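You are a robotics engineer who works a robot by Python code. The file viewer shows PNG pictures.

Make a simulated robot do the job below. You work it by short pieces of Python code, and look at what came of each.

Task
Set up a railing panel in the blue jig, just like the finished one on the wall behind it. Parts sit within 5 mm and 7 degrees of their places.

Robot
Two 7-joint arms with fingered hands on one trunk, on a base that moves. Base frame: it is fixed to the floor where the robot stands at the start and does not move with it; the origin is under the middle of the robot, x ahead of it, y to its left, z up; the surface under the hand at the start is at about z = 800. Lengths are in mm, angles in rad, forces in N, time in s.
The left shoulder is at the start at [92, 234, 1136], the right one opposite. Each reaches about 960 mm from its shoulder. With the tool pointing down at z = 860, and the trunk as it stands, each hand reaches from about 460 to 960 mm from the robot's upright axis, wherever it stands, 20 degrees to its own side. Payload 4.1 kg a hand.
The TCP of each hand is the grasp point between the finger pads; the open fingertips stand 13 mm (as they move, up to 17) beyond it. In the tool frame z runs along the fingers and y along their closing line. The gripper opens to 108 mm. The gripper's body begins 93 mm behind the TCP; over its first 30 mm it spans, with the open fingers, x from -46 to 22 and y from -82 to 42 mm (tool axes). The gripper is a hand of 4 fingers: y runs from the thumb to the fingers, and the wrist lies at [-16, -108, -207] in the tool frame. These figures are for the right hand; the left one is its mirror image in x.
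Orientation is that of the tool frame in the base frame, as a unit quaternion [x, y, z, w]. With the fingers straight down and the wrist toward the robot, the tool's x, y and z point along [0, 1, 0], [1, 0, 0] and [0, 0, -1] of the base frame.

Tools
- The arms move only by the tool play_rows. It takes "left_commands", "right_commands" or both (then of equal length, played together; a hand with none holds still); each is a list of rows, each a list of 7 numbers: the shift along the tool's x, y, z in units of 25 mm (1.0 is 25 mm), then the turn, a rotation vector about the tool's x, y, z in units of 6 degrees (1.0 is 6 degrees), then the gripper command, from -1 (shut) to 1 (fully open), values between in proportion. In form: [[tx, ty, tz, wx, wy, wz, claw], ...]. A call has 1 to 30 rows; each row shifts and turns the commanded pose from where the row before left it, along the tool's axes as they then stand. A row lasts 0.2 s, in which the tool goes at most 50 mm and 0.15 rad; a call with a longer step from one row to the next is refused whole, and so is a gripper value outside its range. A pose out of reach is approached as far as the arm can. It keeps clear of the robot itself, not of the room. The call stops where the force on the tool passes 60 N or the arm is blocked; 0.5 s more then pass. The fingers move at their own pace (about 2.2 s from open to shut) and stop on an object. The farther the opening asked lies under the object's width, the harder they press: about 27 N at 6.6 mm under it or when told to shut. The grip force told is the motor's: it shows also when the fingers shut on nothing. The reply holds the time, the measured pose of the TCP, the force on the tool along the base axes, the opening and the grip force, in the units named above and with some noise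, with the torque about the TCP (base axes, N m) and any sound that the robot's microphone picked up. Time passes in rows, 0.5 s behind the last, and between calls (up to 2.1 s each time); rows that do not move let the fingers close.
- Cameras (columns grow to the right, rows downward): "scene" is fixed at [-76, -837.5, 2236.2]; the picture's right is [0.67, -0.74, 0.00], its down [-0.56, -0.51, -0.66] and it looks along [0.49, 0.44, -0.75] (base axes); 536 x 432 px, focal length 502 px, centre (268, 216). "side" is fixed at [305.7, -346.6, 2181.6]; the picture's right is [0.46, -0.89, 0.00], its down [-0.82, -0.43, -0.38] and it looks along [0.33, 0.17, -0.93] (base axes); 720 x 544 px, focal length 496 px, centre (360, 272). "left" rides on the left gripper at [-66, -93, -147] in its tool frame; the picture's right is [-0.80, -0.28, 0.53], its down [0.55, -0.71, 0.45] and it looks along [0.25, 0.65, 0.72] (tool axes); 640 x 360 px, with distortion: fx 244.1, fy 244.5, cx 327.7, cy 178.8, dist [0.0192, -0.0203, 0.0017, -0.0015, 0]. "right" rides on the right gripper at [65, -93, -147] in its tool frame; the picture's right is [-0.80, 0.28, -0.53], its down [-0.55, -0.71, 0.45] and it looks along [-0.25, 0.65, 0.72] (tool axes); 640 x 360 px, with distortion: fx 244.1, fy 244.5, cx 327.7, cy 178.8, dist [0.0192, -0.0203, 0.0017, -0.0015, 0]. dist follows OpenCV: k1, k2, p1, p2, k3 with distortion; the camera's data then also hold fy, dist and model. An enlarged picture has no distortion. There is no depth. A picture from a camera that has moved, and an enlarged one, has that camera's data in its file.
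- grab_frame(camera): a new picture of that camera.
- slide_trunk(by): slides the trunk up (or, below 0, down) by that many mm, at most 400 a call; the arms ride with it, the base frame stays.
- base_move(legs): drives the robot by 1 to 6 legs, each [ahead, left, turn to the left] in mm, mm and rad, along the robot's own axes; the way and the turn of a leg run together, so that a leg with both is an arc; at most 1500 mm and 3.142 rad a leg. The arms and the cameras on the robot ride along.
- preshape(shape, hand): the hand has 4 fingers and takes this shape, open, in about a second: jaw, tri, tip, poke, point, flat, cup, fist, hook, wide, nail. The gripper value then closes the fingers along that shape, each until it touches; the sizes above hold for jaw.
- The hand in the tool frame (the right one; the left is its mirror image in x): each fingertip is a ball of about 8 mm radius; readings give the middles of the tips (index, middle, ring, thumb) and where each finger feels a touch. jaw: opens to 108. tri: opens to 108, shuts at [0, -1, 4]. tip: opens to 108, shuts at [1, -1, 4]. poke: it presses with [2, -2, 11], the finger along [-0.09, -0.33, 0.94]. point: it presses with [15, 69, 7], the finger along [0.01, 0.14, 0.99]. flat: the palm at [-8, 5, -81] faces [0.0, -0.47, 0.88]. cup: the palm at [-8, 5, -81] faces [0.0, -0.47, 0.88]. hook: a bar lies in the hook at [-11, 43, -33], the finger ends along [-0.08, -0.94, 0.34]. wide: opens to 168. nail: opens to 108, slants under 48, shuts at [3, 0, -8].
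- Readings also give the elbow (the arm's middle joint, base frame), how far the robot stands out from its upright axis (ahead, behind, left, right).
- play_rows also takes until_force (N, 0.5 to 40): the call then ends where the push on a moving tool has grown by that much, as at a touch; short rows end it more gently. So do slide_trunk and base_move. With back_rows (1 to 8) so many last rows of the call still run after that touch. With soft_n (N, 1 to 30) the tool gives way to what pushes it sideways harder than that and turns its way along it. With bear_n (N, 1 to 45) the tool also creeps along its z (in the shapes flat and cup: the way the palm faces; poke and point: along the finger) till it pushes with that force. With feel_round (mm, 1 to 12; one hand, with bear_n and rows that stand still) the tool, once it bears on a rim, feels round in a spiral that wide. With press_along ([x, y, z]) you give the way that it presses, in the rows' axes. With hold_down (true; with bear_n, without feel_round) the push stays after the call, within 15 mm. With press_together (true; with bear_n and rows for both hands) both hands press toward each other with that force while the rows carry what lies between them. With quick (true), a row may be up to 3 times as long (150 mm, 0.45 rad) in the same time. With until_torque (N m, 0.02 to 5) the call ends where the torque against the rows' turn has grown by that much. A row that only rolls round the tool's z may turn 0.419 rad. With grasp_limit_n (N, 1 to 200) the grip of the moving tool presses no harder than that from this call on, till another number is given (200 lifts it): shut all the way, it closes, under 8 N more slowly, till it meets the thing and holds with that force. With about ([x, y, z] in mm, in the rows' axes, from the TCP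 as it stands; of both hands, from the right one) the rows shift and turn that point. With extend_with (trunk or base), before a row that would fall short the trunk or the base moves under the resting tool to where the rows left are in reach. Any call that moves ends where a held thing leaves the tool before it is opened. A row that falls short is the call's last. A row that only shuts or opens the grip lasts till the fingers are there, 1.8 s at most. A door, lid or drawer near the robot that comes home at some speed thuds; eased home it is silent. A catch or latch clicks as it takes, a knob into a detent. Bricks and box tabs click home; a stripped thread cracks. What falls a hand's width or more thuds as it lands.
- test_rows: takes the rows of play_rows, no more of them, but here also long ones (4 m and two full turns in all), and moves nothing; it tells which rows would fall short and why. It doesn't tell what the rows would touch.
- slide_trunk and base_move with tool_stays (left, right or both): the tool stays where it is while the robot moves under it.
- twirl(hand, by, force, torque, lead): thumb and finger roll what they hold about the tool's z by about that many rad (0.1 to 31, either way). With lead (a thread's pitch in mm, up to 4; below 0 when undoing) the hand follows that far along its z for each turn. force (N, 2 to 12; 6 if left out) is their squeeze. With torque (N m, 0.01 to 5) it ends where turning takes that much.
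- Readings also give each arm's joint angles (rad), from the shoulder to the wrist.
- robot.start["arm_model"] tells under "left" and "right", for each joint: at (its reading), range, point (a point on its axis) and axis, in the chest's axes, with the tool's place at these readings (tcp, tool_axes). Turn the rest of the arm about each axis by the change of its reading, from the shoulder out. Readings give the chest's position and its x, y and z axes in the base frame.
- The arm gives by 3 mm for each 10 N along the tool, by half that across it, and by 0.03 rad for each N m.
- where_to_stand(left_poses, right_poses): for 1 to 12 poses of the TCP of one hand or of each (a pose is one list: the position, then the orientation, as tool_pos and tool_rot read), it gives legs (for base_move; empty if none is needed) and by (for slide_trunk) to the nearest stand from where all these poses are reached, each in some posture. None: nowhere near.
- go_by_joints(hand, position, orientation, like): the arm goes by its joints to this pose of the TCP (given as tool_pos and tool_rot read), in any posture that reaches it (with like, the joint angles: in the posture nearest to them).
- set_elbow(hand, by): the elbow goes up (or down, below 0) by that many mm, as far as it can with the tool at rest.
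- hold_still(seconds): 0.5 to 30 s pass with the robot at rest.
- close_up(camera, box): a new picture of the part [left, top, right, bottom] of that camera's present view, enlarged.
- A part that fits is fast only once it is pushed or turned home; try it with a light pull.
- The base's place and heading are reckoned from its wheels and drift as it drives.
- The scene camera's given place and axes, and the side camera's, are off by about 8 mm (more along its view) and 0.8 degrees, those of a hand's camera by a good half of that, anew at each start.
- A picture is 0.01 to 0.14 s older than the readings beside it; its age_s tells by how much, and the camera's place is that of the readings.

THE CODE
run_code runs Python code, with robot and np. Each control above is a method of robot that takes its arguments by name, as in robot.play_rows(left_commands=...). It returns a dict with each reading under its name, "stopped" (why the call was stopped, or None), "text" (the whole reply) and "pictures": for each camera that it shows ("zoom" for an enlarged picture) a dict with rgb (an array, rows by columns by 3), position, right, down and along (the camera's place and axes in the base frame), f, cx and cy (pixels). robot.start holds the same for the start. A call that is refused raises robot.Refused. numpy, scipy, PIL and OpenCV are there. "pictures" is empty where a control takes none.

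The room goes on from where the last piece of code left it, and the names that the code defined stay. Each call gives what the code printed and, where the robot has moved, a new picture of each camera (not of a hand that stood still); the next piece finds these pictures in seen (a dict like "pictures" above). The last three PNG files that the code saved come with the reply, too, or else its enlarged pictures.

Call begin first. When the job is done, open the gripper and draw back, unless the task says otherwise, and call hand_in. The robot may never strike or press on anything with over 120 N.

Request:
begin()

```text
The code runs in /workdir/runs/start0.
time_s: 0.0
left_tool_pos: [625.8, 250.7, 1190.3]
left_tool_rot: [0.708, 0.706, -0.001, -0.001]
left_wrist_force: [0.4, 0.2, 0.2]
left_ft_torque: [0.01, 0.0, 0.04]
left_width: 107.6
left_finger_force: 0.3
left_shape: jaw
left_fingertips: [[-9.5, 61.3, 4.1], [9.5, 61.0, 4.4], [27.6, 61.7, -0.1], [7.6, -60.8, 1.8]]
left_joint angles: [1.433, 1.171, -0.675, 2.002, 1.354, -1.77, 1.061]
left_elbow: [353.9, 505.4, 1208.8]
right_tool_pos: [580.2, -292.9, 1113.3]
right_tool_rot: [0.707, 0.707, 0.0, -0.002]
right_wrist_force: [0.9, -0.4, -0.4]
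right_ft_torque: [-0.02, 0.02, 0.02]
right_width: 107.7
right_finger_force: 0.0
right_shape: jaw
right_fingertips: [[8.2, 61.0, 3.6], [-10.3, 62.2, 3.2], [-28.2, 61.9, 0.1], [-7.6, -60.8, 1.9]]
right_joint angles: [1.185, 1.312, -0.501, 1.852, -1.808, 1.655, -2.416]
right_elbow: [299.1, -553.1, 1172.7]
trunk travel left (down, up): [-625.0, 315.0]
robot x, y, heading: [1.6, -1.7, -0.002]
stands out: [708.0, 289.0, 583.0, 635.0]
chest position: [5.3, -0.6, 1118.6]
chest axes: [[1.0, 0.0, -0.004], [0.0, 1.0, 0.0003], [0.004, -0.0003, 1.0]]
at 0 s; pictures: scene, right, left, side
```

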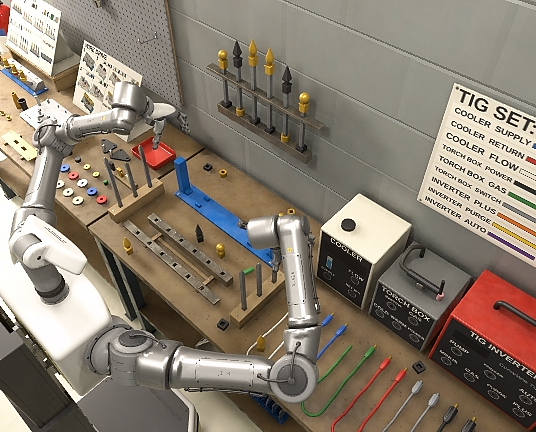

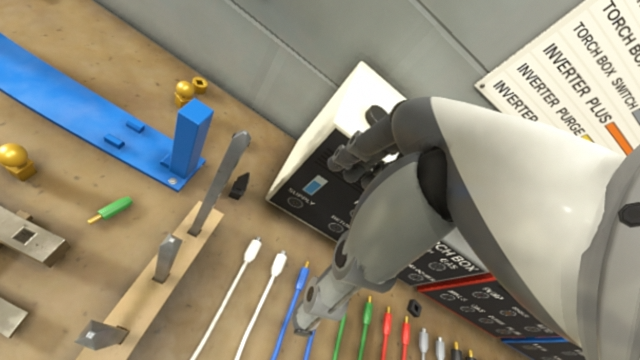

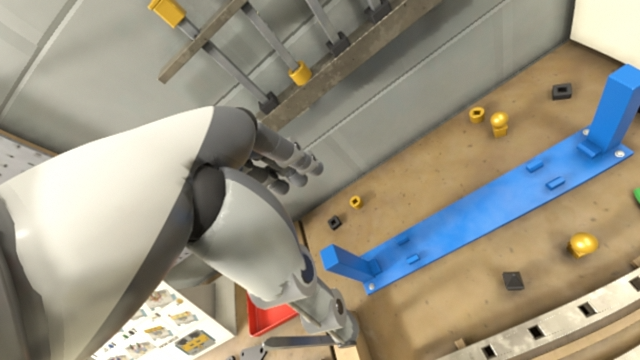

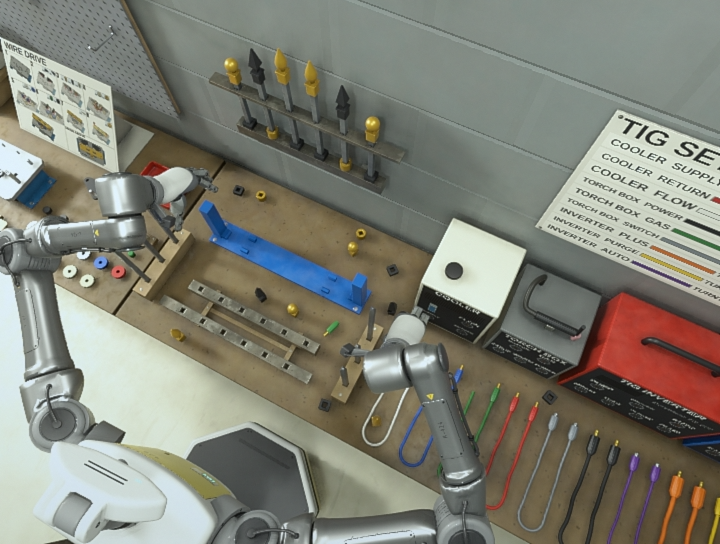

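```python
import numpy as np
from PIL import Image
print(robot.start.keys())
for k,v in robot.start['pictures'].items():
    print(k,{a:(b if a!='rgb' else b.shape) for a,b in v.items()})
print(robot.start['arm_model'])
r=robot.close_up(camera='side',box=[195,35,415,205])
r=robot.close_up(camera='scene',box=[195,30,335,170])
r=robot.close_up(camera='side',box=[120,160,420,420])
```

```text
dict_keys(['stopped', 'text', 'time_s', 'left_tool_pos', 'left_tool_rot', 'left_wrist_force', 'left_ft_torque', 'left_width', 'left_finger_force', 'left_shape', 'left_fingertips', 'left_joint angles', 'left_elbow', 'right_tool_pos', 'right_tool_rot', 'right_wrist_force', 'right_ft_torque', 'right_width', 'right_finger_force', 'right_shape', 'right_fingertips', 'right_joint angles', 'right_elbow', 'trunk travel left (down, up)', 'robot x, y, heading', 'stands out', 'chest position', 'chest axes', 'pictures', 'arm_model'])
scene {'position': array([ -76. , -837.5, 2236.2]), 'right': array([ 0.6742, -0.7386,  0.    ]), 'down': array([-0.5558, -0.5074, -0.6585]), 'along': array([ 0.4863,  0.4439, -0.7526]), 'f': 501.7, 'cx': 268.0, 'cy': 216.0, 'age_s': 0.065, 'rgb': (432, 536, 3)}
right {'position': array([ 488.5, -227.9, 1262. ]), 'right': array([ 0.2843, -0.798 ,  0.5313]), 'down': array([-0.7055, -0.5495, -0.4477]), 'along': array([ 0.6492, -0.2474, -0.7192]), 'f': 244.1, 'cx': 327.7, 'cy': 178.8, 'fy': 244.5, 'dist': array([ 0.0192, -0.0203,  0.0017, -0.0015,  0.    ]), 'model': 'radial', 'age_s': 0.047, 'rgb': (360, 640, 3)}
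left {'position': array([ 533.1,  186.5, 1339.1]), 'right': array([-0.2839, -0.7972, -0.5327]), 'down': array([-0.7061,  0.5498, -0.4464]), 'along': array([ 0.6487,  0.2494, -0.719 ]), 'f': 244.1, 'cx': 327.7, 'cy': 178.8, 'fy': 244.5, 'dist': array([ 0.0192, -0.0203,  0.0017, -0.0015,  0.    ]), 'model': 'radial', 'age_s': 0.028, 'rgb': (360, 640, 3)}
side {'position': array([ 305.7, -346.6, 2181.6]), 'right': array([ 0.4613, -0.8872,  0.    ]), 'down': array([-0.822 , -0.4274, -0.3763]), 'along': array([ 0.3339,  0.1736, -0.9265]), 'f': 496.0, 'cx': 360.0, 'cy': 272.0, 'age_s': 0.119, 'rgb': (544, 720, 3)}
{'left': {'at': [1.43204, 1.17077, -0.67597, 2.00154, 1.35472, -1.76941, 1.06081], 'range': [[-1.15192, 2.96706], [-0.40143, 2.56563], [-2.56563, 2.56563], [0.03491, 2.51327], [-2.86234, 2.86234], [-2.00713, 2.00713], [-3.00197, 3.00197]], 'point': [[65.5, 166.0, 0.5], [87.0, 234.1, 18.5], [160.2, 321.0, 34.9], [349.3, 505.2, 91.0], [402.7, 428.7, 149.7], [506.4, 268.5, 284.7], [539.8, 268.5, 241.0]], 'axis': [[0.0012, -0.9554, -0.2952], [0.1345, -0.2924, 0.9468], [-0.6375, -0.7571, -0.1433], [0.5077, -0.2729, -0.8171], [-0.2604, 0.8555, -0.4475], [-0.6933, -0.4883, -0.53], [-0.6074, 0.0001, 0.7944]], 'slides': [False, False, False, False, False, False, False], 'tcp': [616.1, 252.3, 78.5], 'tool_axes': [[-0.0001, 1.0, -0.0002], [1.0, 0.0001, 0.007], [0.007, -0.0002, -1.0]]}, 'right': {'at': [1.18508, 1.31179, -0.50073, 1.85127, -1.80851, 1.65405, -2.41588], 'range': [[-1.15192, 2.96706], [-0.40143, 2.56563], [-2.56563, 2.56563], [0.03491, 2.51327], [-2.86234, 2.86234], [-2.00713, 2.00713], [-3.00197, 3.00197]], 'point': [[65.5, -165.3, 0.6], [85.6, -234.9, 13.7], [142.0, -334.7, 20.8], [295.9, -553.8, 55.1], [374.1, -506.4, 116.6], [461.2, -309.1, 206.8], [494.6, -309.1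, 163.1]], 'axis': [[-0.0012, -0.9553, 0.2958], [-0.3727, -0.2741, -0.8865], [0.4911, -0.8689, 0.0621], [-0.5118, -0.2301, 0.8277], [0.5415, 0.6616, 0.5187], [-0.5277, 0.7478, -0.403], [0.6072, 0.0003, -0.7945]], 'slides': [False, False, False, False, False, False, False], 'tcp': [570.9, -292.9, 0.6], 'tool_axes': [[-0.0005, 1.0, -0.0001], [1.0, 0.0005, 0.0068], [0.0068, -0.0001, -1.0]]}}
at 0 s; pictures: 002_zoom.png, 003_zoom.png, 004_zoom.png
```

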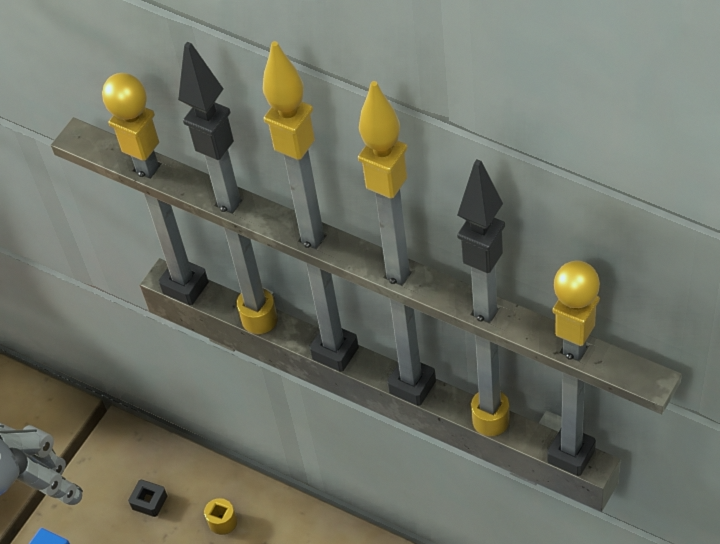

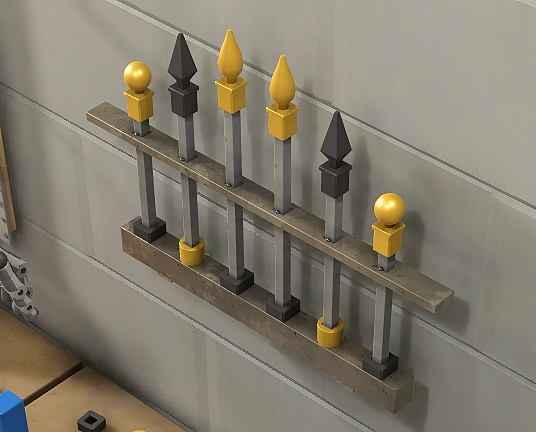

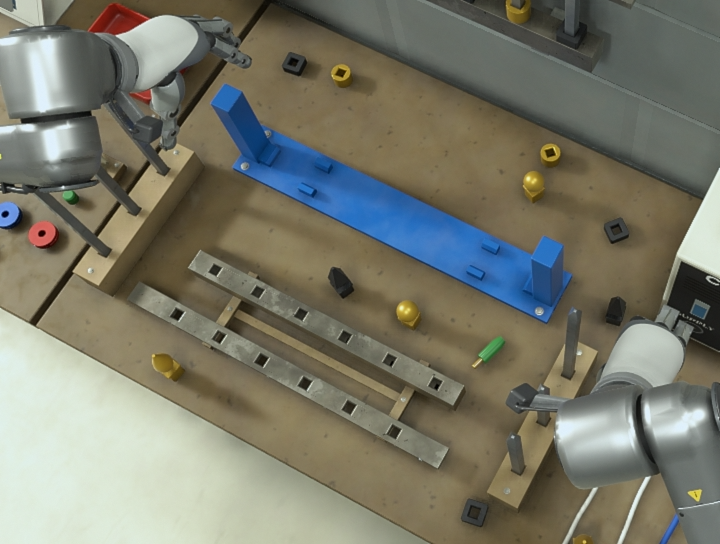

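```python
r=robot.close_up(camera='side',box=[150,260,330,396])
r=robot.close_up(camera='side',box=[310,290,450,450])
r=robot.close_up(camera='side',box=[100,180,240,310])
```

```text
at 0 s; pictures: 005_zoom.png, 006_zoom.png, 007_zoom.png
```

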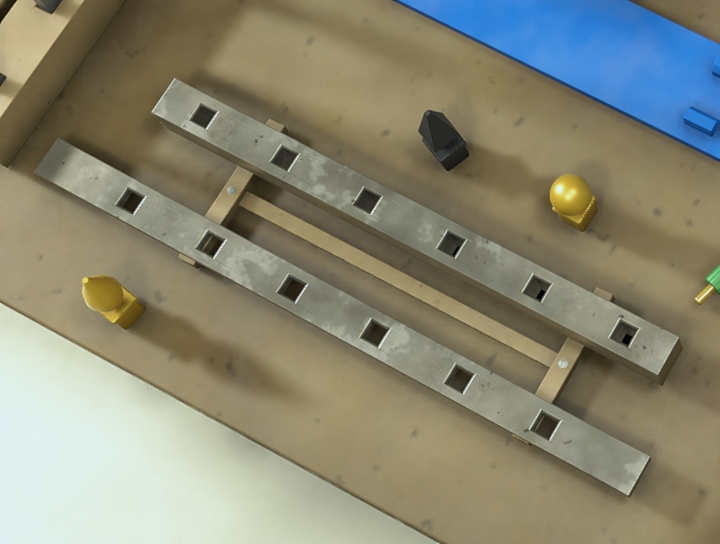

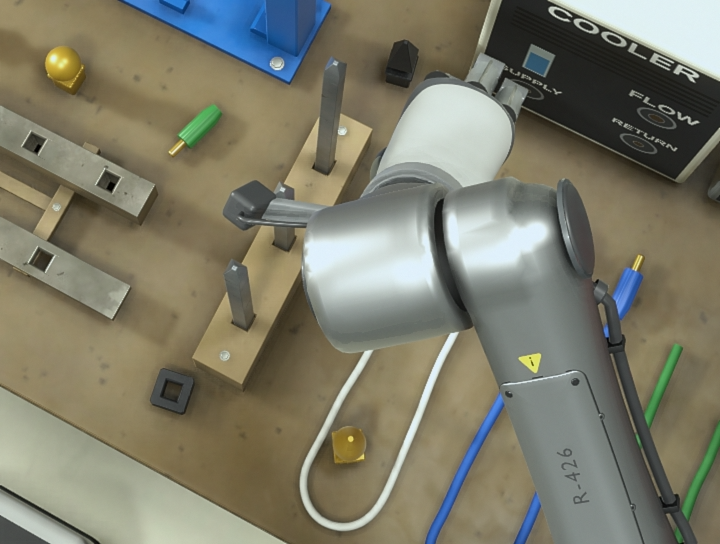

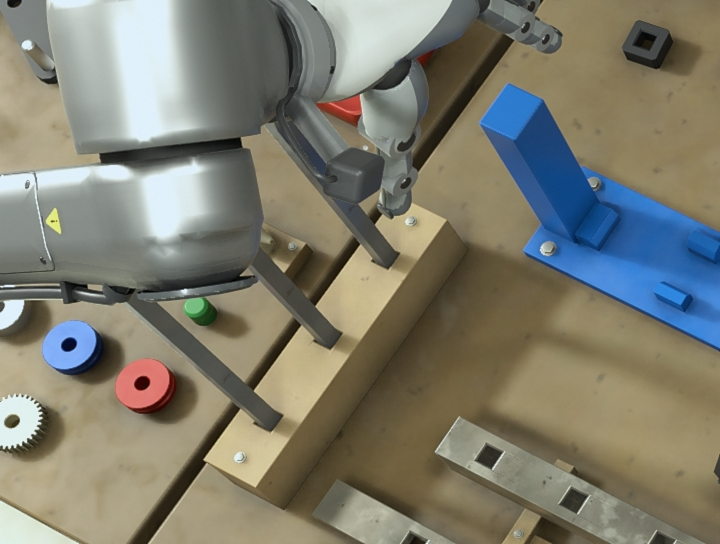

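```python
r=robot.close_up(camera='scene',box=[90,130,220,235])
r=robot.close_up(camera='scene',box=[110,205,240,310])
r=robot.close_up(camera='scene',box=[200,240,340,360])
```

```text
at 0 s; pictures: 008_zoom.png, 009_zoom.png, 010_zoom.png
```

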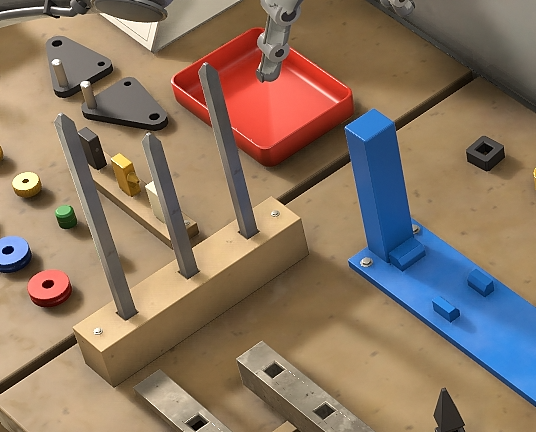

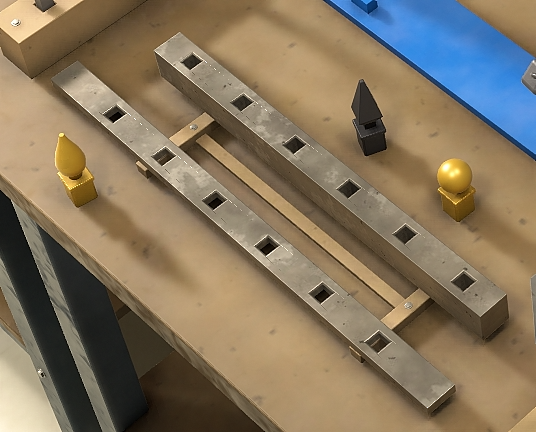

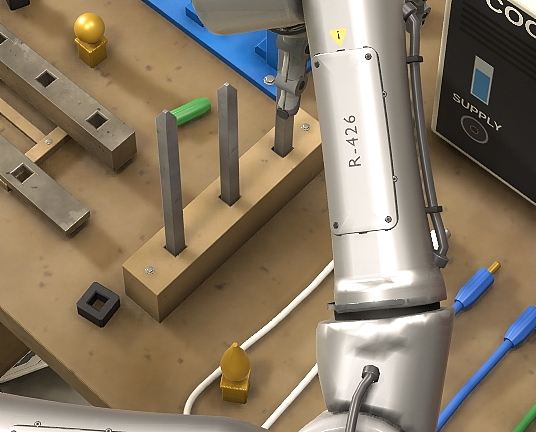

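```python
import time, cv2, os
from scipy.spatial.transform import Rotation as Rot
from PIL import Image, ImageDraw
np.set_printoptions(precision=3,suppress=True,linewidth=160)
def cam_R(c): return np.array([c['right'],c['down'],c['along']]).T  # cols
def ray(c,u,v):
    fx=c['f']; fy=c.get('fy',fx)
    if c.get('dist') is not None:
        K=np.array([[fx,0,c['cx']],[0,fy,c['cy']],[0,0,1.]])
        p=cv2.undistortPoints(np.array([[[u,v]]],float),K,np.array(c['dist'],float))[0,0]
    else: p=np.array([(u-c['cx'])/fx,(v-c['cy'])/fy])
    d=cam_R(c)@np.array([p[0],p[1],1.]); return np.array(c['position'],float),d/np.linalg.norm(d)
def proj(c,P):
    P=np.atleast_2d(np.array(P,float))
    q=np.linalg.solve(cam_R(c),(P-np.array(c['position'])).T).T
    x=q[:,0]/q[:,2]; y=q[:,1]/q[:,2]
    if c.get('dist') is not None:
        k1,k2,p1,p2,k3=c['dist']; r2=x*x+y*y; s=1+k1*r2+k2*r2*r2+k3*r2**3
        x,y=x*s+2*p1*x*y+p2*(r2+2*x*x), y*s+p1*(r2+2*y*y)+2*p2*x*y
    o=np.c_[c['f']*x+c['cx'],c.get('fy',c['f'])*y+c['cy']]
    return o if len(o)>1 else o[0]
def onz(c,u,v,z):
    o,d=ray(c,u,v); return o+d*(z-o[2])/d[2]
def onplane(c,u,v,ax,val):
    o,d=ray(c,u,v); return o+d*(val-o[ax])/d[ax]
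def tri(*obs):
    A=np.zeros((3,3)); b=np.zeros(3); rs=[]
    for c,u,v in obs:
        o,d=ray(c,u,v); M=np.eye(3)-np.outer(d,d); A+=M; b+=M@o; rs.append((o,M))
    P=np.linalg.solve(A,b)
    return P,[round(float(np.linalg.norm(M@(P-o))),1) for o,M in rs]
Z={}
def zoom(name,cam,box):
    r=robot.close_up(camera=cam,box=[float(b) for b in box]); Z[name]=r['pictures']['zoom']; return Z[name]
print(r.keys(), {k:v for k,v in r['pictures']['zoom'].items() if k!='rgb'})
print(os.listdir('.'))
```

```text
dict_keys(['stopped', 'text', '3.60 times; it has an f, cx and cy of its own', 'pictures']) {'position': array([ -76. , -837.5, 2236.2]), 'right': array([ 0.674, -0.739,  0.   ]), 'down': array([-0.556, -0.507, -0.658]), 'along': array([ 0.486,  0.444, -0.753]), 'f': 1806.2, 'cx': 260.8, 'cy': -86.4, 'age_s': 0.065}
['now.json', '.link', '.new', '.mark', '.shown', 'printed.txt', 'pics']
at 0 s; pictures: none, as the robot has not moved
```

```python
S0=robot.start['pictures']; sc=S0['scene']; sd=S0['side']
def zp(box,W,H,u,v):
    # zoom pixel -> original pixel, (box is fitted into picture about its centre)
    l,t,r,b=box; s=min(W/(r-l),H/(b-t)); return ((l+r)/2+(u-W/2)/s,(t+b)/2+(v-H/2)/s)
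def T(name,a,b):
    P,e=tri((sd,*zp(a[0],720,544,*a[1:])),(sc,*zp(b[0],536,432,*b[1:]))); print(name,P.round(1),e); return P
A=[150,260,330,396]; B=[110,205,240,310]
for i,(a,b) in enumerate(zip([(203,117),(284,158),(367,201),(452,244),(537,288),(625,333)],[(191,62),(241,102),(293,144),(348,188),(405,234),(464,281)])): T('bot hole%d'%i,(A,*a),(B,*b))
for i,(a,b) in enumerate(zip([(130,200),(209,244),(292,288),(375,332),(459,378),(545,425)],[(114,113),(163,156),(214,200),(267,245),(321,293),(378,341)])): T('top hole%d'%i,(A,*a),(B,*b))
T('bot c1',(A,176,78),(B,180,32));T('bot c2',(A,152,111),(B,155,48));T('bot c3',(A,681,339),(B,507,295));T('bot c4',(A,659,376),(B,481,316))
T('top c1',(A,58,139),(B,79,62));T('top c2',(A,36,173),(B,52,78));T('top c3',(A,650,458),(B,456,385));T('top c4',(A,628,495),(B,429,407))
T('ball',(A,571,195),(B,455,175));T('spear tip',(A,428,110),(B,362,79));T('flame tip',(A,85,279),(B,61,133))
A=[195,35,415,205];B=[195,30,335,170]
for i,(a,b) in enumerate(zip([(124,95),(188,43),(275,42),(374,82),(478,160),(576,284)],[(137,76),(181,33),(230,29),(283,55),(337,111),(389,209)])): T('model fin%d'%i,(A,*a),(B,*b))
for i,(a,b) in enumerate(zip([(141,174),(223,208),(307,244),(392,281),(480,318),(569,355)],[(136,135),(183,159),(230,184),(279,211),(329,239),(380,268)])): T('model weld%d'%i,(A,*a),(B,*b))
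T('m top c',(A,52,148),(B,87,113));T('m top c',(A,662,407),(B,435,307));T('m bot c',(A,141,287),(B,122,227));T('m bot c',(A,604,489),(B,397,390))
A=[100,180,240,310];B=[90,130,220,235]
T('jig post L c',(A,510,84),(B,374,108));T('jig post L c',(A,481,123),(B,345,127));T('jig screw',(A,548,248),(B,366,262)); T('collar',(A,646,38),(B,484,147))
T('rack screw',(A,411,221),(B,275,213));T('rack screw',(A,240,457),(B,97,331))
```

```text
bot hole0 [535.8 287.8 829.8] [5.3, 5.3]
bot hole1 [536.6 219.3 828.3] [4.9, 4.9]
bot hole2 [536.6 149.3 827.8] [4.6, 4.6]
bot hole3 [537.8  79.7 825.1] [4.4, 4.4]
bot hole4 [538.9  10.7 821. ] [4.7, 4.7]
bot hole5 [539.5 -60.1 820. ] [4.5, 4.5]
top hole0 [461.4 309.6 806.8] [4.7, 4.7]
top hole1 [460.9 241.2 803.6] [5.0, 5.0]
top hole2 [461.  171.2 801.8] [4.5, 4.5]
top hole3 [461.5 102.1 799.5] [4.4, 4.4]
top hole4 [461.1  32.9 796. ] [4.2, 4.2]
top hole5 [460.4 -38.2 797.2] [4.3, 4.3]
bot c1 [551.4 321.7 831.7] [5.1, 5.1]
bot c2 [521.6 319.7 836.4] [5.5, 5.5]
bot c3 [553.6 -96.9 820.7] [4.3, 4.3]
bot c4 [523.5 -96.7 822.8] [4.5, 4.5]
top c1 [476.6 382.5 807. ] [6.0, 6.0]
top c2 [446.2 378.  814.4] [5.0, 5.0]
top c3 [ 474.9 -114.5  794.6] [4.8, 4.8]
top c4 [ 445.6 -113.7  795.7] [4.7, 4.7]
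ball [609.2  23.2 823.8] [5.2, 5.2]
spear tip [607.4 133.  866.3] [5.1, 5.1]
flame tip [393.4 273.3 871.4] [4.3, 4.3]
model fin0 [ 927.5  292.8 1332.2] [7.0, 7.0]
model fin1 [ 928.9  222.8 1408.1] [7.4, 7.4]
model fin2 [ 931.5  154.5 1437. ] [7.0, 7.0]
model fin3 [ 934.1   85.8 1434.3] [6.9, 6.9]
model fin4 [ 935.3   15.6 1401.8] [6.5, 6.5]
model fin5 [ 936.6  -54.7 1321.6] [6.3, 6.3]
model weld0 [ 919.5  292.6 1263.2] [6.8, 6.8]
model weld1 [ 922.7  223.6 1261.3] [7.6, 7.6]
model weld2 [ 922.7  152.7 1261.8] [7.6, 7.6]
model weld3 [ 924.5   83.5 1259.1] [7.8, 7.8]
model weld4 [ 925.9   13.7 1257.4] [7.1, 7.1]
model weld5 [ 927.2  -55.4 1255.5] [6.0, 6.0]
m top c [ 906.1  358.5 1269.5] [7.8, 7.8]
m top c [ 923.  -130.7 1248.6] [6.1, 6.1]
m bot c [ 908.8  320.  1132.1] [8.1, 8.1]
m bot c [ 920.3  -93.2 1117.3] [6.6, 6.6]
jig post L c [744.9 366.7 958. ] [6.2, 6.2]
jig post L c [711.1 367.8 956.8] [6.0, 6.0]
jig screw [700.2 359.6 793.1] [6.1, 6.1]
collar [885.7 391.8 795.4] [6.6, 6.6]
rack screw [659.5 435.4 839.2] [6.1, 6.1]
rack screw [454.6 435.2 839.7] [4.6, 4.6]
at 0 s; pictures: none, as the robot has not moved
```

```python
ST={'last':robot.start}
GR={'left':1.0,'right':1.0}
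def upd(r):
    if 'left_tool_pos' in r or 'right_tool_pos' in r:
        d=dict(ST['last']); d.update(r); ST['last']=d
    return r
def pose(h):
    r=ST['last']; return np.array(r[h+'_tool_pos'],float),Rot.from_quat(r[h+'_tool_rot']).as_matrix()
DOWN=np.array([[0,1,0],[1,0,0],[0,0,-1.]]).T
def Rz(a): return Rot.from_euler('z',a,degrees=True).as_matrix()
def Ry(a): return Rot.from_euler('y',a,degrees=True).as_matrix()
def Rx(a): return Rot.from_euler('x',a,degrees=True).as_matrix()
def mkrows(p0,R0,p1,R1,g,step=30,astep=0.11,n=None):
    rv=Rot.from_matrix(R0.T@R1).as_rotvec()
    if n is None: n=max(1,int(np.ceil(max(np.linalg.norm(p1-p0)/step,np.linalg.norm(rv)/astep))))
    rows=[];R=R0.copy();dR=Rot.from_rotvec(rv/n).as_matrix()
    for i in range(n):
        t=R.T@((p1-p0)/n)/25; w=rv/n/np.radians(6)
        rows.append([float(x) for x in (*t,*w,g)]); R=R@dR
    return rows
def brief(h,r=None):
    r=r or ST['last']
    print(h,'pos',np.array(r[h+'_tool_pos']),'rotvec vs down',np.degrees(Rot.from_matrix(Rot.from_quat(r[h+'_tool_rot']).as_matrix()@DOWN.T).as_rotvec()).round(1),'F',r[h+'_wrist_force'],'w',r[h+'_width'],'gf',r[h+'_finger_force'],'stop',r.get('stopped'))
def play(h,rows,**kw):
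    for i in range(0,len(rows),30):
        r=upd(robot.play_rows(**{h+'_commands':rows[i:i+30]},**kw))
        GR[h]=rows[min(i+29,len(rows)-1)][6]
        if r['stopped']: break
    return r
def test(h,p1,R1=None):
    p0,R0=pose(h); R1=R0 if R1 is None else R1
    rows=mkrows(p0,R0,np.array(p1,float),R1,GR[h],step=50,astep=.15)
    if len(rows)>30: rows=mkrows(p0,R0,np.array(p1,float),R1,GR[h],n=30)
    return robot.test_rows(**{h+'_commands':rows})
def move(h,p1,R1=None,g=None,step=30,astep=0.11,v=True,**kw):
    p0,R0=pose(h); R1=R0 if R1 is None else R1
    r=play(h,mkrows(p0,R0,np.array(p1,float),R1,GR[h] if g is None else g,step,astep),**kw)
    if v or r['stopped']: brief(h)
    return r
print(test('left',[560,480,1250]))
print(test('right',[560,-480,1250]))
r=move('left',[560,480,1250],DOWN); print(r['text'])
r=move('right',[560,-480,1250],DOWN)
```

```text
{'stopped': None, 'text': 'every row is in reach\nleft fingertips at the last pose, as now bent (base frame): [[619.0, 472.0, 1248.0], [619.0, 491.0, 1248.0], [620.0, 509.0, 1252.0], [497.0, 488.0, 1250.0]]', 'every row is in reach': '', 'left fingertips at the last pose, as now bent (base frame)': [[619.0, 472.0, 1248.0], [619.0, 491.0, 1248.0], [620.0, 509.0, 1252.0], [497.0, 488.0, 1250.0]], 'pictures': {}}
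{'stopped': None, 'text': 'every row is in reach\nright fingertips at the last pose, as now bent (base frame): [[619.0, -471.0, 1247.0], [620.0, -490.0, 1247.0], [620.0, -508.0, 1251.0], [497.0, -487.0, 1249.0]]', 'every row is in reach': '', 'right fingertips at the last pose, as now bent (base frame)': [[619.0, -471.0, 1247.0], [620.0, -490.0, 1247.0], [620.0, -508.0, 1251.0], [497.0, -487.0, 1249.0]], 'pictures': {}}
left pos [ 559.2  482.9 1251.5] rotvec vs down [ 0.   0.2 -0.2] F [-0.3, -0.1, 0.3] w 107.6 gf 0.0 stop None
time_s: 2.9
left_tool_pos: [559.2, 482.9, 1251.5]
left_tool_rot: [0.708, 0.706, -0.001, -0.001]
left_wrist_force: [-0.3, -0.1, 0.3]
left_ft_torque: [-0.01, -0.01, -0.03]
left_width: 107.6
left_finger_force: 0.0
left_shape: jaw
left_fingertips: [[-9.5, 61.3, 4.1], [9.5, 61.0, 4.4], [27.6, 61.7, -0.1], [7.6, -60.8, 1.8]]
left_joint angles: [1.23, 1.607, -0.424, 1.796, 1.609, -1.684, 0.552]
left_elbow: [206.4, 587.0, 1229.9]
right_tool_pos: [579.2, -292.8, 1113.9]
right_tool_rot: [0.707, 0.707, 0.0, -0.002]
right_wrist_force: [-0.1, -1.5, -0.5]
right_ft_torque: [0.01, 0.05, 0.0]
right_width: 107.7
right_finger_force: 0.1
right_shape: jaw
right_fingertips: [[8.2, 61.0, 3.6], [-10.3, 62.2, 3.2], [-28.2, 61.9, 0.1], [-7.6, -60.8, 1.9]]
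right_joint angles: [1.185, 1.311, -0.501, 1.848, -1.808, 1.655, -2.417]
right_elbow: [299.1, -553.1, 1172.7]
left joints allow a turn about the tool's z of: [1.396, -2.269]
trunk travel left (down, up): [-625.0, 315.0]
robot x, y, heading: [1.6, -1.7, -0.002]
stands out: [662.0, 289.0, 659.0, 634.0]
chest position: [4.1, -0.3, 1119.0]
chest axes: [[1.0, 0.0001, -0.0035], [-0.0001, 1.0, -0.0004], [0.0035, 0.0004, 1.0]]
right pos [ 560.3 -479.  1252.3] rotvec vs down [-0.2 -0.2  0.1] F [-0.3, 0.2, 0.7] w 107.7 gf 0.1 stop None
at 6 s; pictures: scene, right, left, side
```

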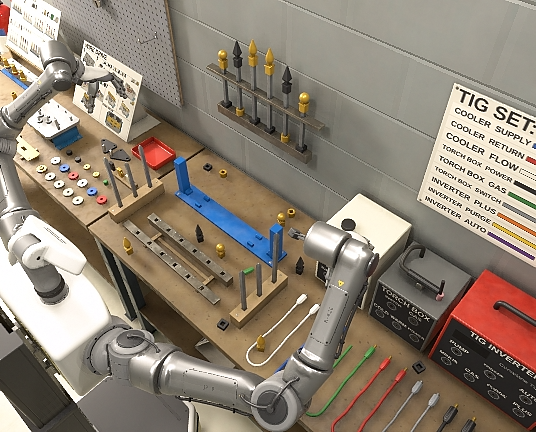

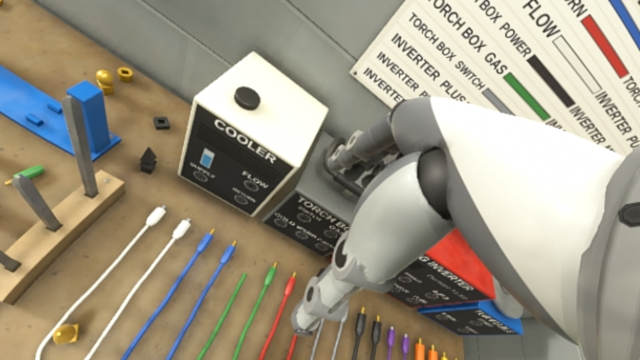

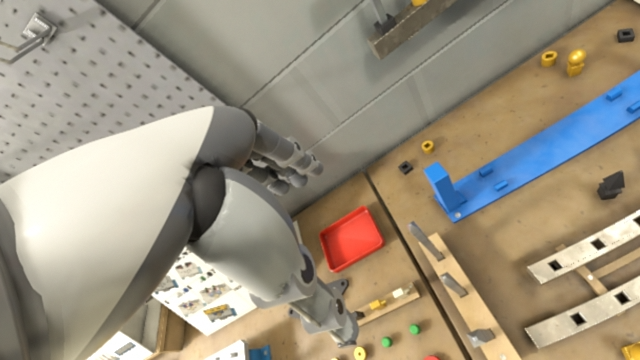

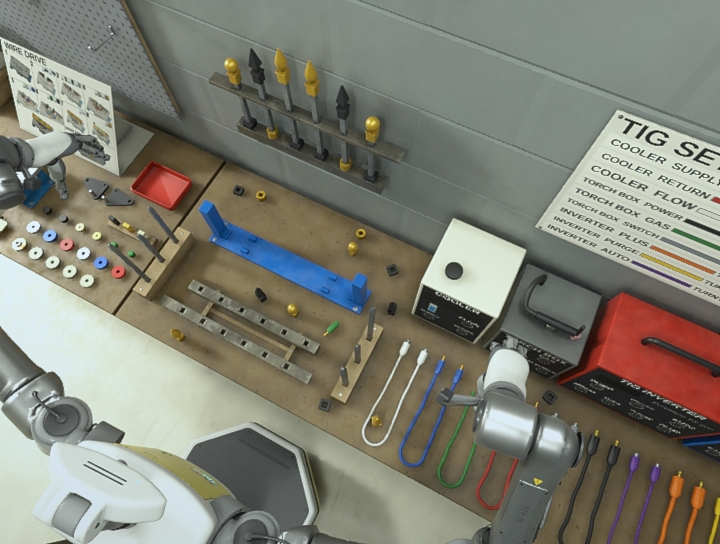

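```python
SZ={'side':(720,544),'scene':(536,432),'left':(640,360),'right':(640,360)}
def mosaic(cam,s=3,box=None):
    W,H=SZ[cam]
    if box is None: box=[0,0,W,H]
    l,t,r_,b=box
    tw,th=W/s,H/s
    ov=0.9
    nx=max(1,int(np.ceil((r_-l-tw)/(tw*ov)-1e-6))+1); ny=max(1,int(np.ceil((b-t-th)/(th*ov)-1e-6))+1)
    xs=np.linspace(l,max(l,r_-tw),nx); ys=np.linspace(t,max(t,b-th),ny)
    base=robot.start['pictures'][cam]
    f=base['f']*s; cx=(base['cx']-l)*s; cy=(base['cy']-t)*s
    OW,OH=int((r_-l)*s),int((b-t)*s)
    acc=np.zeros((OH,OW,3),np.float32); wt=np.zeros((OH,OW),np.float32); cs=[]
    yy,xx=np.mgrid[0:H,0:W]; w0=(np.minimum(np.minimum(xx,W-1-xx),np.minimum(yy,H-1-yy))+0.5).astype(np.float32)
    for y in ys:
        for x in xs:
            z=robot.close_up(camera=cam,box=[float(x),float(y),float(min(W,x+tw)),float(min(H,y+th))])['pictures']['zoom']
            k=f/z['f']; ky=f/z.get('fy',z['f'])
            M=np.array([[k,0,cx-k*z['cx']],[0,ky,cy-ky*z['cy']]])
            w=cv2.warpAffine(w0[:z['rgb'].shape[0],:z['rgb'].shape[1]],M,(OW,OH))
            im=cv2.warpAffine(z['rgb'].astype(np.float32),M,(OW,OH),flags=cv2.INTER_CUBIC,borderMode=cv2.BORDER_REPLICATE)
            acc+=im*w[...,None]; wt+=w; cs.append(z)
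    rgb=np.clip(acc/np.maximum(wt,1e-6)[...,None],0,255).astype(np.uint8)
    c={k:np.mean([z[k] for z in cs],0) for k in ('position','right','down','along')}
    c.update(f=f,cx=cx,cy=cy,rgb=rgb,cam=cam)
    c['spread']=np.std([z['position'] for z in cs],0)
    c['ztile']={k:v for k,v in cs[0].items() if k!='rgb'}
    if cam in('left','right'): c['tool']=pose(cam)
    return c
def save(c,name,crop=None,scale=1):
    im=c['rgb'] if isinstance(c,dict) else c
    if crop is not None: im=im[crop[1]:crop[3],crop[0]:crop[2]]
    if scale!=1: im=cv2.resize(im,None,fx=scale,fy=scale,interpolation=cv2.INTER_CUBIC if scale>1 else cv2.INTER_AREA)
    Image.fromarray(im).save(name+'.png')
V={}
t0=time.time()
V['side0']=mosaic('side',4,[110,30,470,450]); print(time.time()-t0)
V['scene0']=mosaic('scene',4,[80,30,348,370]); print(time.time()-t0)
V['L0']=mosaic('left',3); print(time.time()-t0, V['L0']['spread'],V['L0']['ztile'])
save(V['side0'],'side0');save(V['scene0'],'scene0');save(V['L0'],'L0')
```

```text
20.5622718334198
36.71696925163269
59.236034870147705 [0. 0. 0.] {'position': array([ 466. ,  415.7, 1399.7]), 'right': array([-0.284, -0.797, -0.533]), 'down': array([-0.706,  0.551, -0.446]), 'along': array([ 0.649,  0.249, -0.719]), 'f': 583.2, 'cx': 908.4, 'cy': 498.3, 'age_s': 0.045}
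at 6 s; pictures: side0.png, scene0.png, L0.png
```

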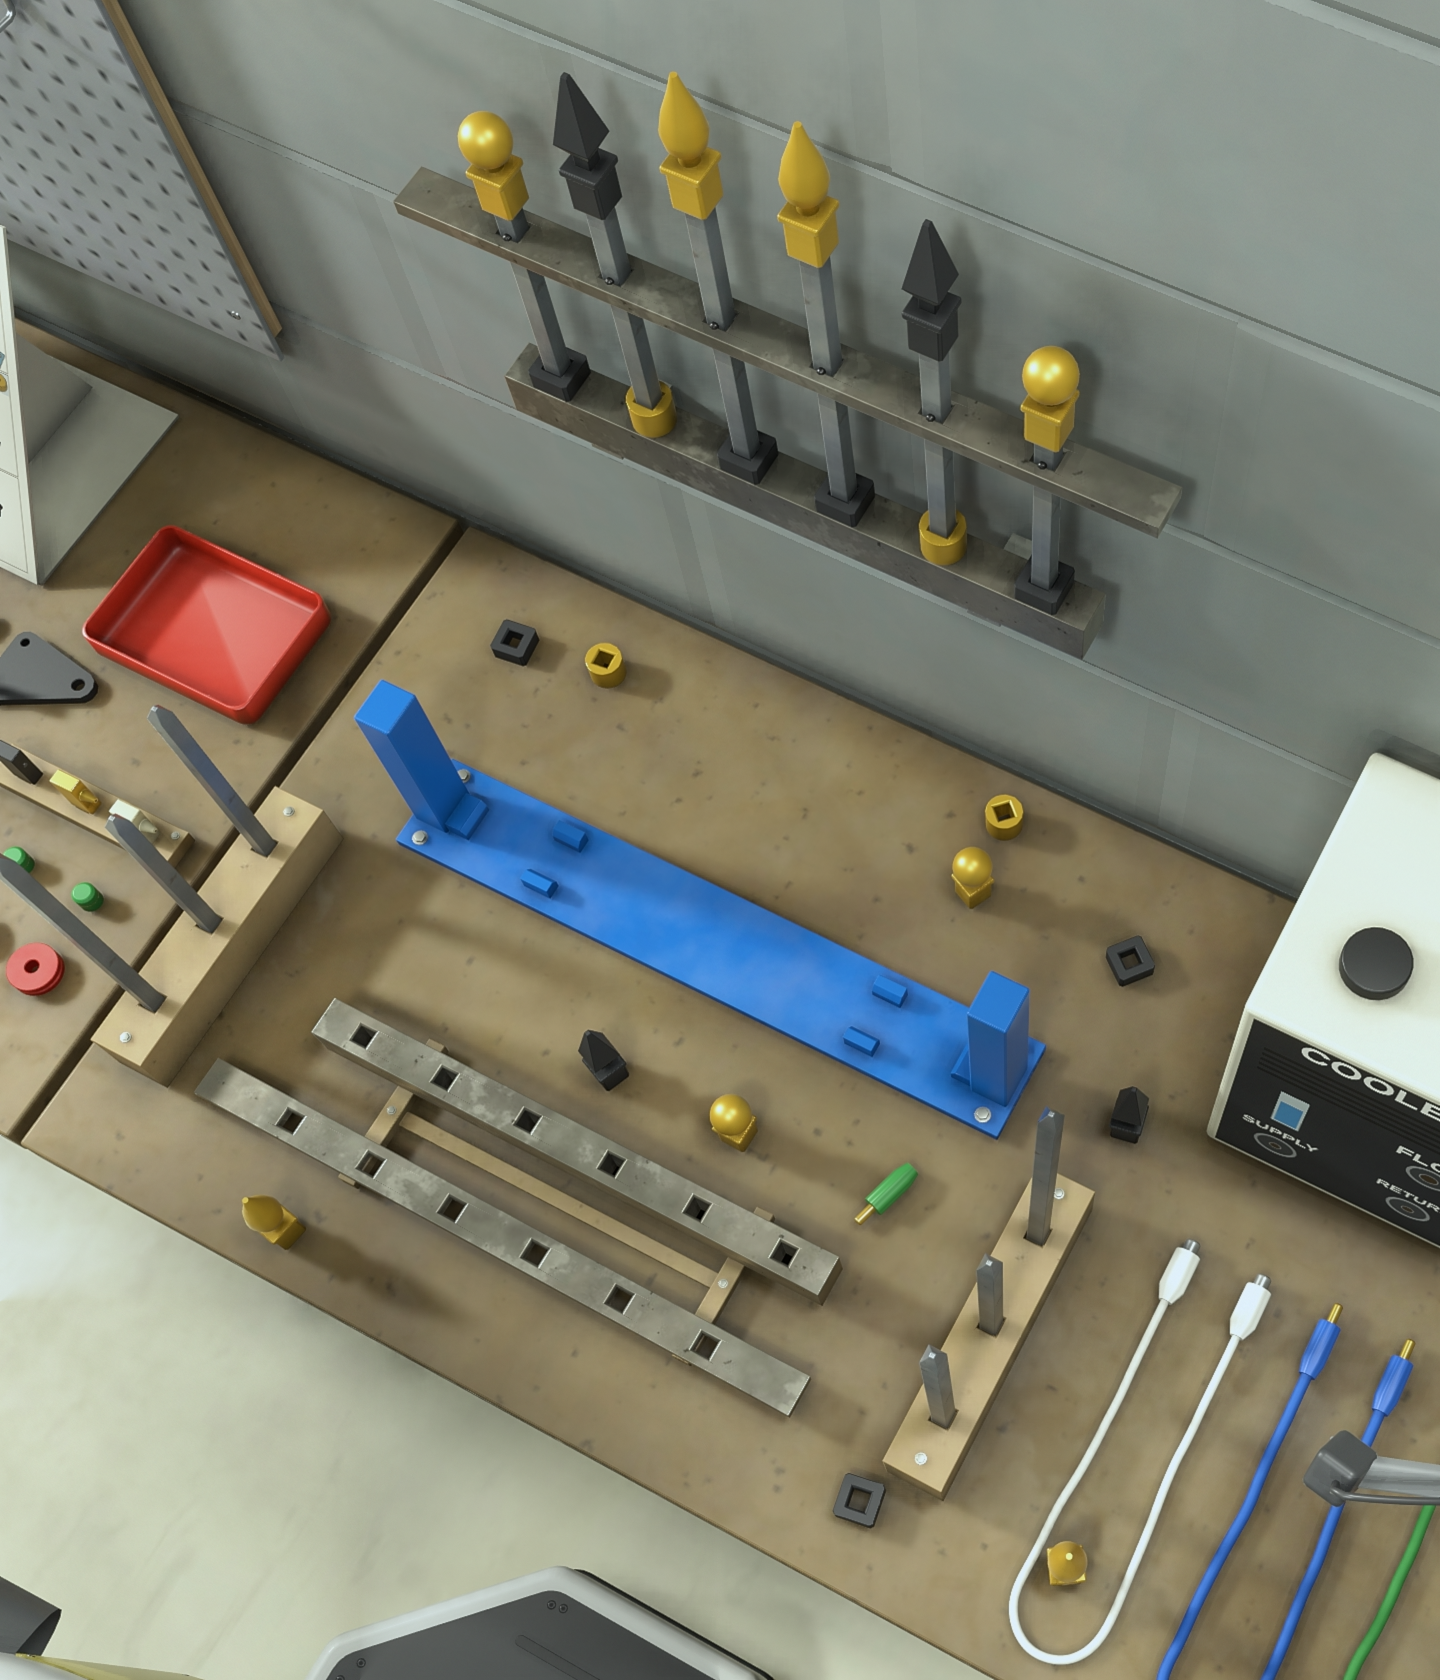

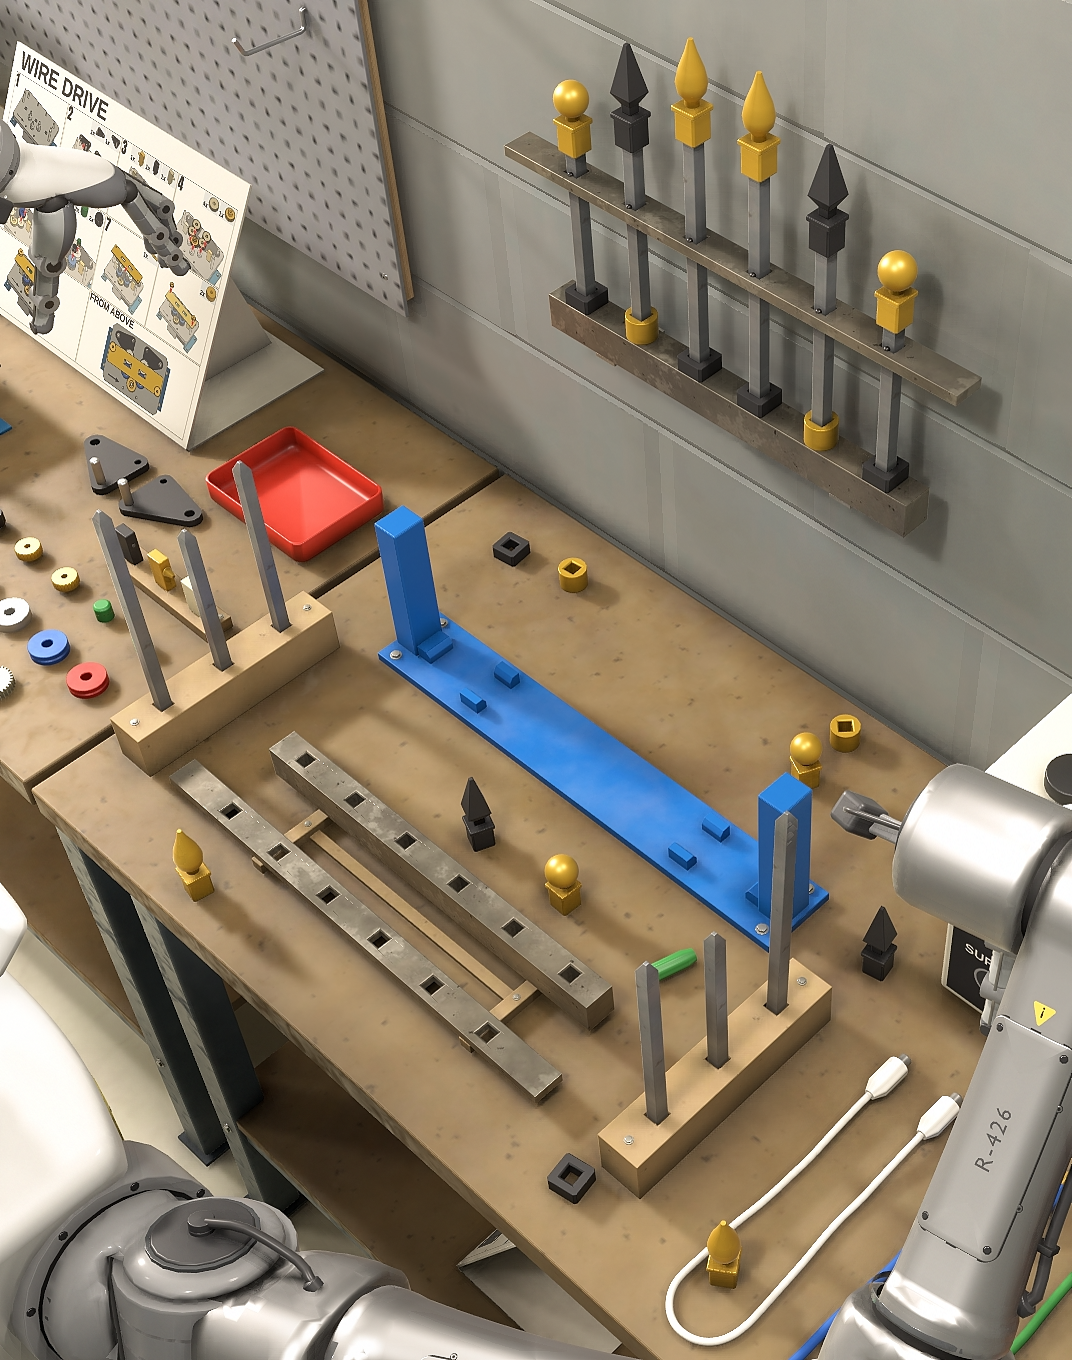

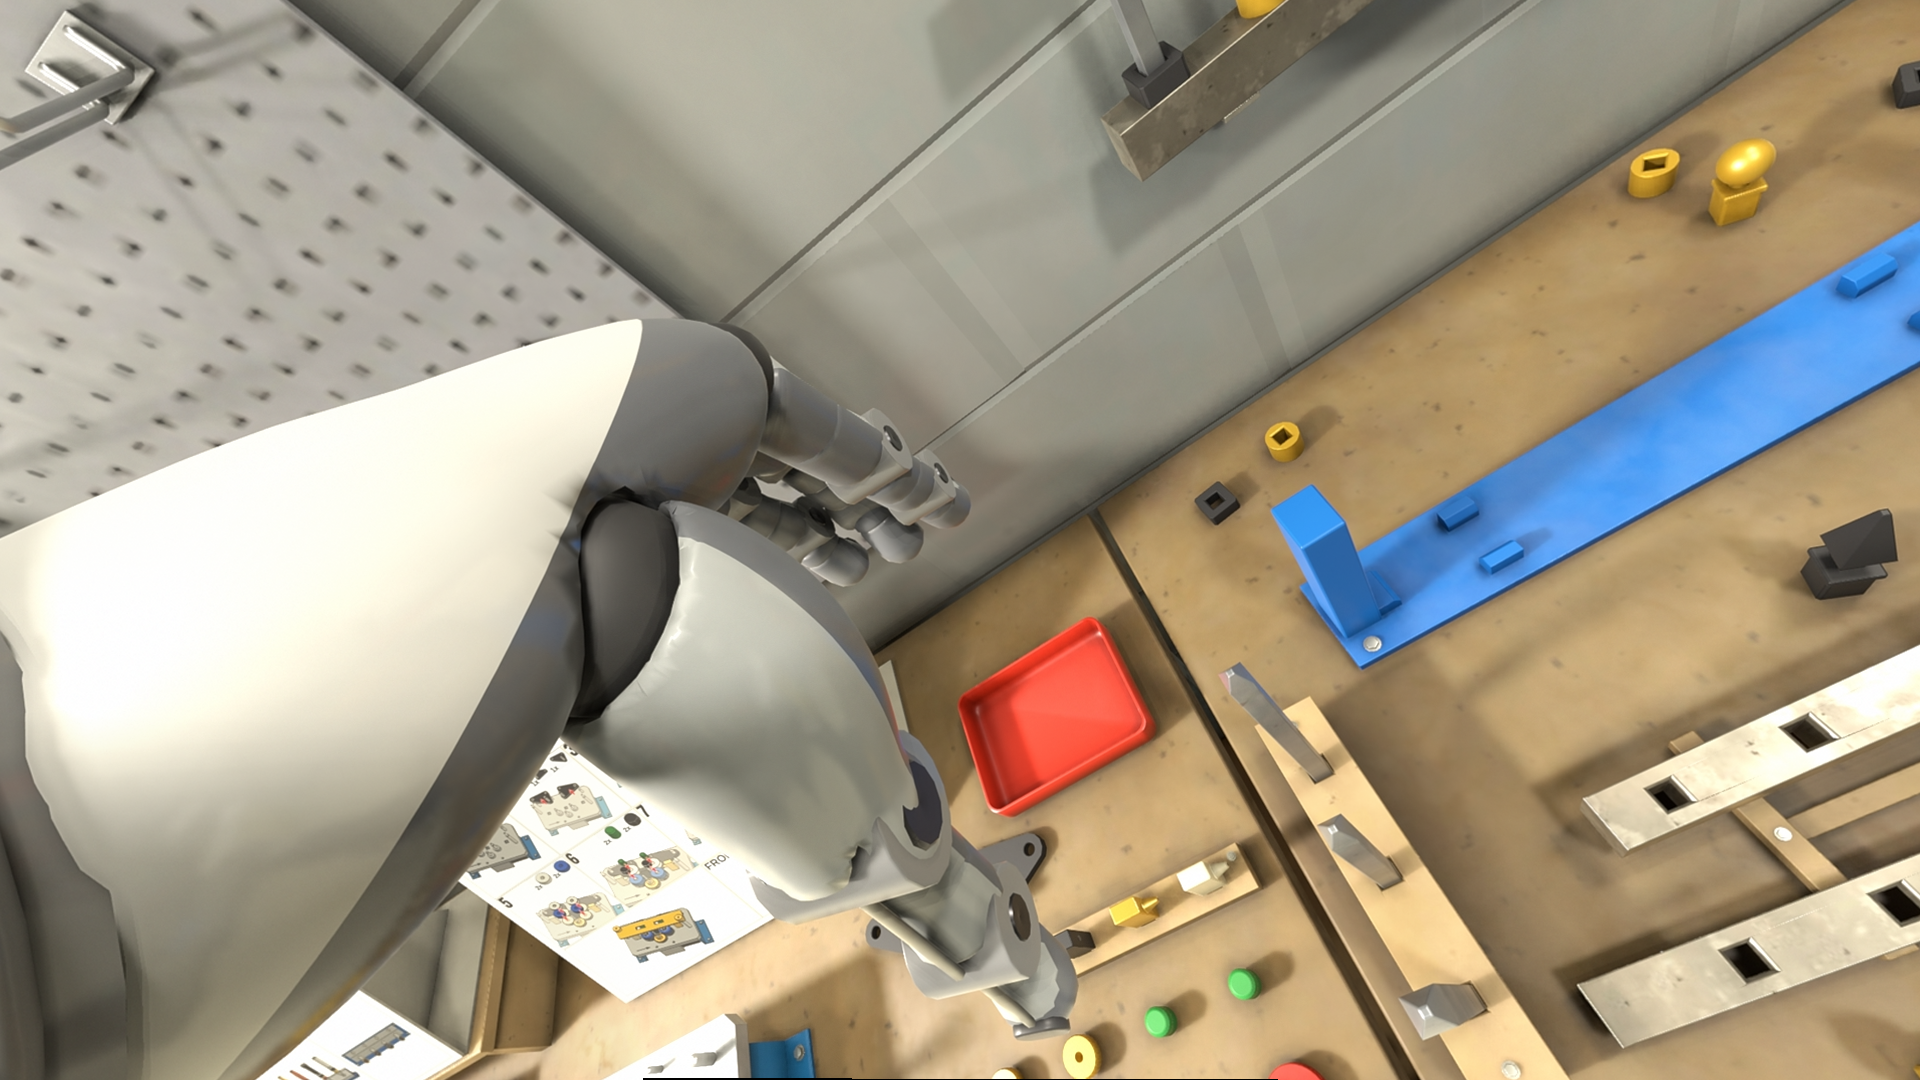

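```python
def T2(n,a,b):
    P,e=tri((V['side0'],*a),(V['scene0'],*b)); print(n,P.round(1),e); return P
T2('L far',(156,710),(240,463));T2('L mid',(113,820),(184,531));print(onplane(V['scene0'],99,513,1,435))
T2('R far',(1050,1113),(786,814));T2('R mid',(989,1260),(714,935));T2('R near',(932,1354),(646,964))
T2('R screw',(1059,1194),(802,982));T2('R screw',(921,1459),(628,1140))
T2('col b1',(514,638),(511,545));T2('col g1',(604,660),(572,568));T2('col g2',(1004,812),(845,727));T2('col b3',(859,1499),(572,1173))
T2('ball2',(972,868),(806,748));T2('spear2',(1132,1088),(881,907));T2('flame2',(1069,1557),(723,1222))
T2('postR',(993,972),(790,773));T2('jig screw R',(982,1114),(762,929))
print(onz(V['side0'],1130,957,790), onz(sd,549,396,785))
print(onz(V['side0'],1376,755,1000),onz(V['side0'],1250,1010,1000))
```

```text
L far [ 625.1  431.4 1049.5] [5.7, 5.7]
L mid [ 554.4  430.4 1016. ] [5.2, 5.2]
[ 490.984  435.    1076.517]
R far [ 644.7 -208.3 1061.1] [4.6, 4.6]
R mid [ 564.4 -208.5  988.6] [3.9, 3.9]
R near [ 491.2 -209.7 1029. ] [4.0, 4.0]
R screw [ 667.2 -210.6  816.5] [4.7, 4.7]
R screw [ 458.  -211.2  821.8] [3.6, 3.6]
col b1 [886.5 392.3 791.5] [7.0, 7.0]
col g1 [898.8 312.4 800.9] [6.9, 6.9]
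col g2 [933.2 -30.1 784.6] [6.2, 6.2]
col b3 [ 419.  -183.1  786.5] [4.1, 4.1]
ball2 [865.6 -38.1 817.3] [6.4, 6.4]
spear2 [ 750.7 -225.4  853.2] [5.1, 5.1]
flame2 [ 443.9 -328.5  854.9] [3.6, 3.6]
postR [ 754.3 -114.6  938.7] [6.5, 6.5]
jig screw R [ 706.3 -128.6  776.7] [5.2, 5.2]
[ 860.712 -169.21   790.   ] [ 721.95  -717.881  785.   ]
[ 985.206 -278.13  1000.   ] [ 779.402 -279.89  1000.   ]
at 6 s; pictures: none, as the robot has not moved
```

```python
def hold(t=0.5):
    return upd(robot.hold_still(seconds=t))
def go(h,p,R=None,**kw):
    t=test(h,p,R)
    if 'every row is in reach' not in t['text']:
        print('NOT REACH',t['text']); return None
    return move(h,p,R,**kw)
HB={'right':[0,0,400,360],'left':[240,0,640,360]}
CAL=[]
views=[([560,-300,1180],DOWN),([560,-120,1150],Rz(30)@DOWN),([540,0,1050],DOWN),([620,20,1080],Rz(-30)@DOWN),([540,-40,1080],Ry(20)@DOWN),([600,0,1080],Rx(25)@DOWN),([660,-30,1100],Rz(40)@Ry(-20)@DOWN)]
for p,R in views:
    r=go('right',p,R)
    if r is None: continue
    hold(0.5)
    c=mosaic('right',3,HB['right']); CAL.append(c)
print(len(CAL))
ims=[cv2.resize(c['rgb'],None,fx=1/3,fy=1/3,interpolation=cv2.INTER_AREA) for c in CAL]
while len(ims)%4: ims.append(ims[0]*0)
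save(np.vstack([np.hstack(ims[i:i+4]) for i in range(0,len(ims),4)]),'cal')
```

```text
right pos [ 559.7 -300.8 1178.2] rotvec vs down [-0.2 -0.2  0.1] F [-0.5, -0.5, -0.4] w 107.7 gf 0.1 stop None
right pos [ 561.2 -120.9 1150.4] rotvec vs down [ 0.3  0.2 29.7] F [-0.1, 0.0, -0.1] w 107.7 gf 0.0 stop None
right pos [ 539.8    1.4 1050.4] rotvec vs down [ 0.2 -0.1 -0.2] F [-0.4, 0.3, 0.4] w 107.7 gf 0.0 stop None
right pos [ 617.2   19.8 1079.8] rotvec vs down [ -0.2   0.1 -30.2] F [0.5, 0.0, 0.1] w 107.7 gf 0.0 stop None
right pos [ 541.2  -43.3 1080.2] rotvec vs down [-0.2 19.8  0.1] F [0.4, -0.4, -0.1] w 107.7 gf 0.1 stop None
right pos [ 600.7   -0.5 1081.1] rotvec vs down [25.4  0.2  0.2] F [-0.4, -0.8, 0.7] w 107.7 gf 0.1 stop None
right pos [ 659.3  -29.  1098.9] rotvec vs down [  6.6 -19.1  39.5] F [-0.1, -0.3, -0.8] w 107.7 gf 0.0 stop None
7
at 23 s; pictures: scene, right, side, cal.png
```

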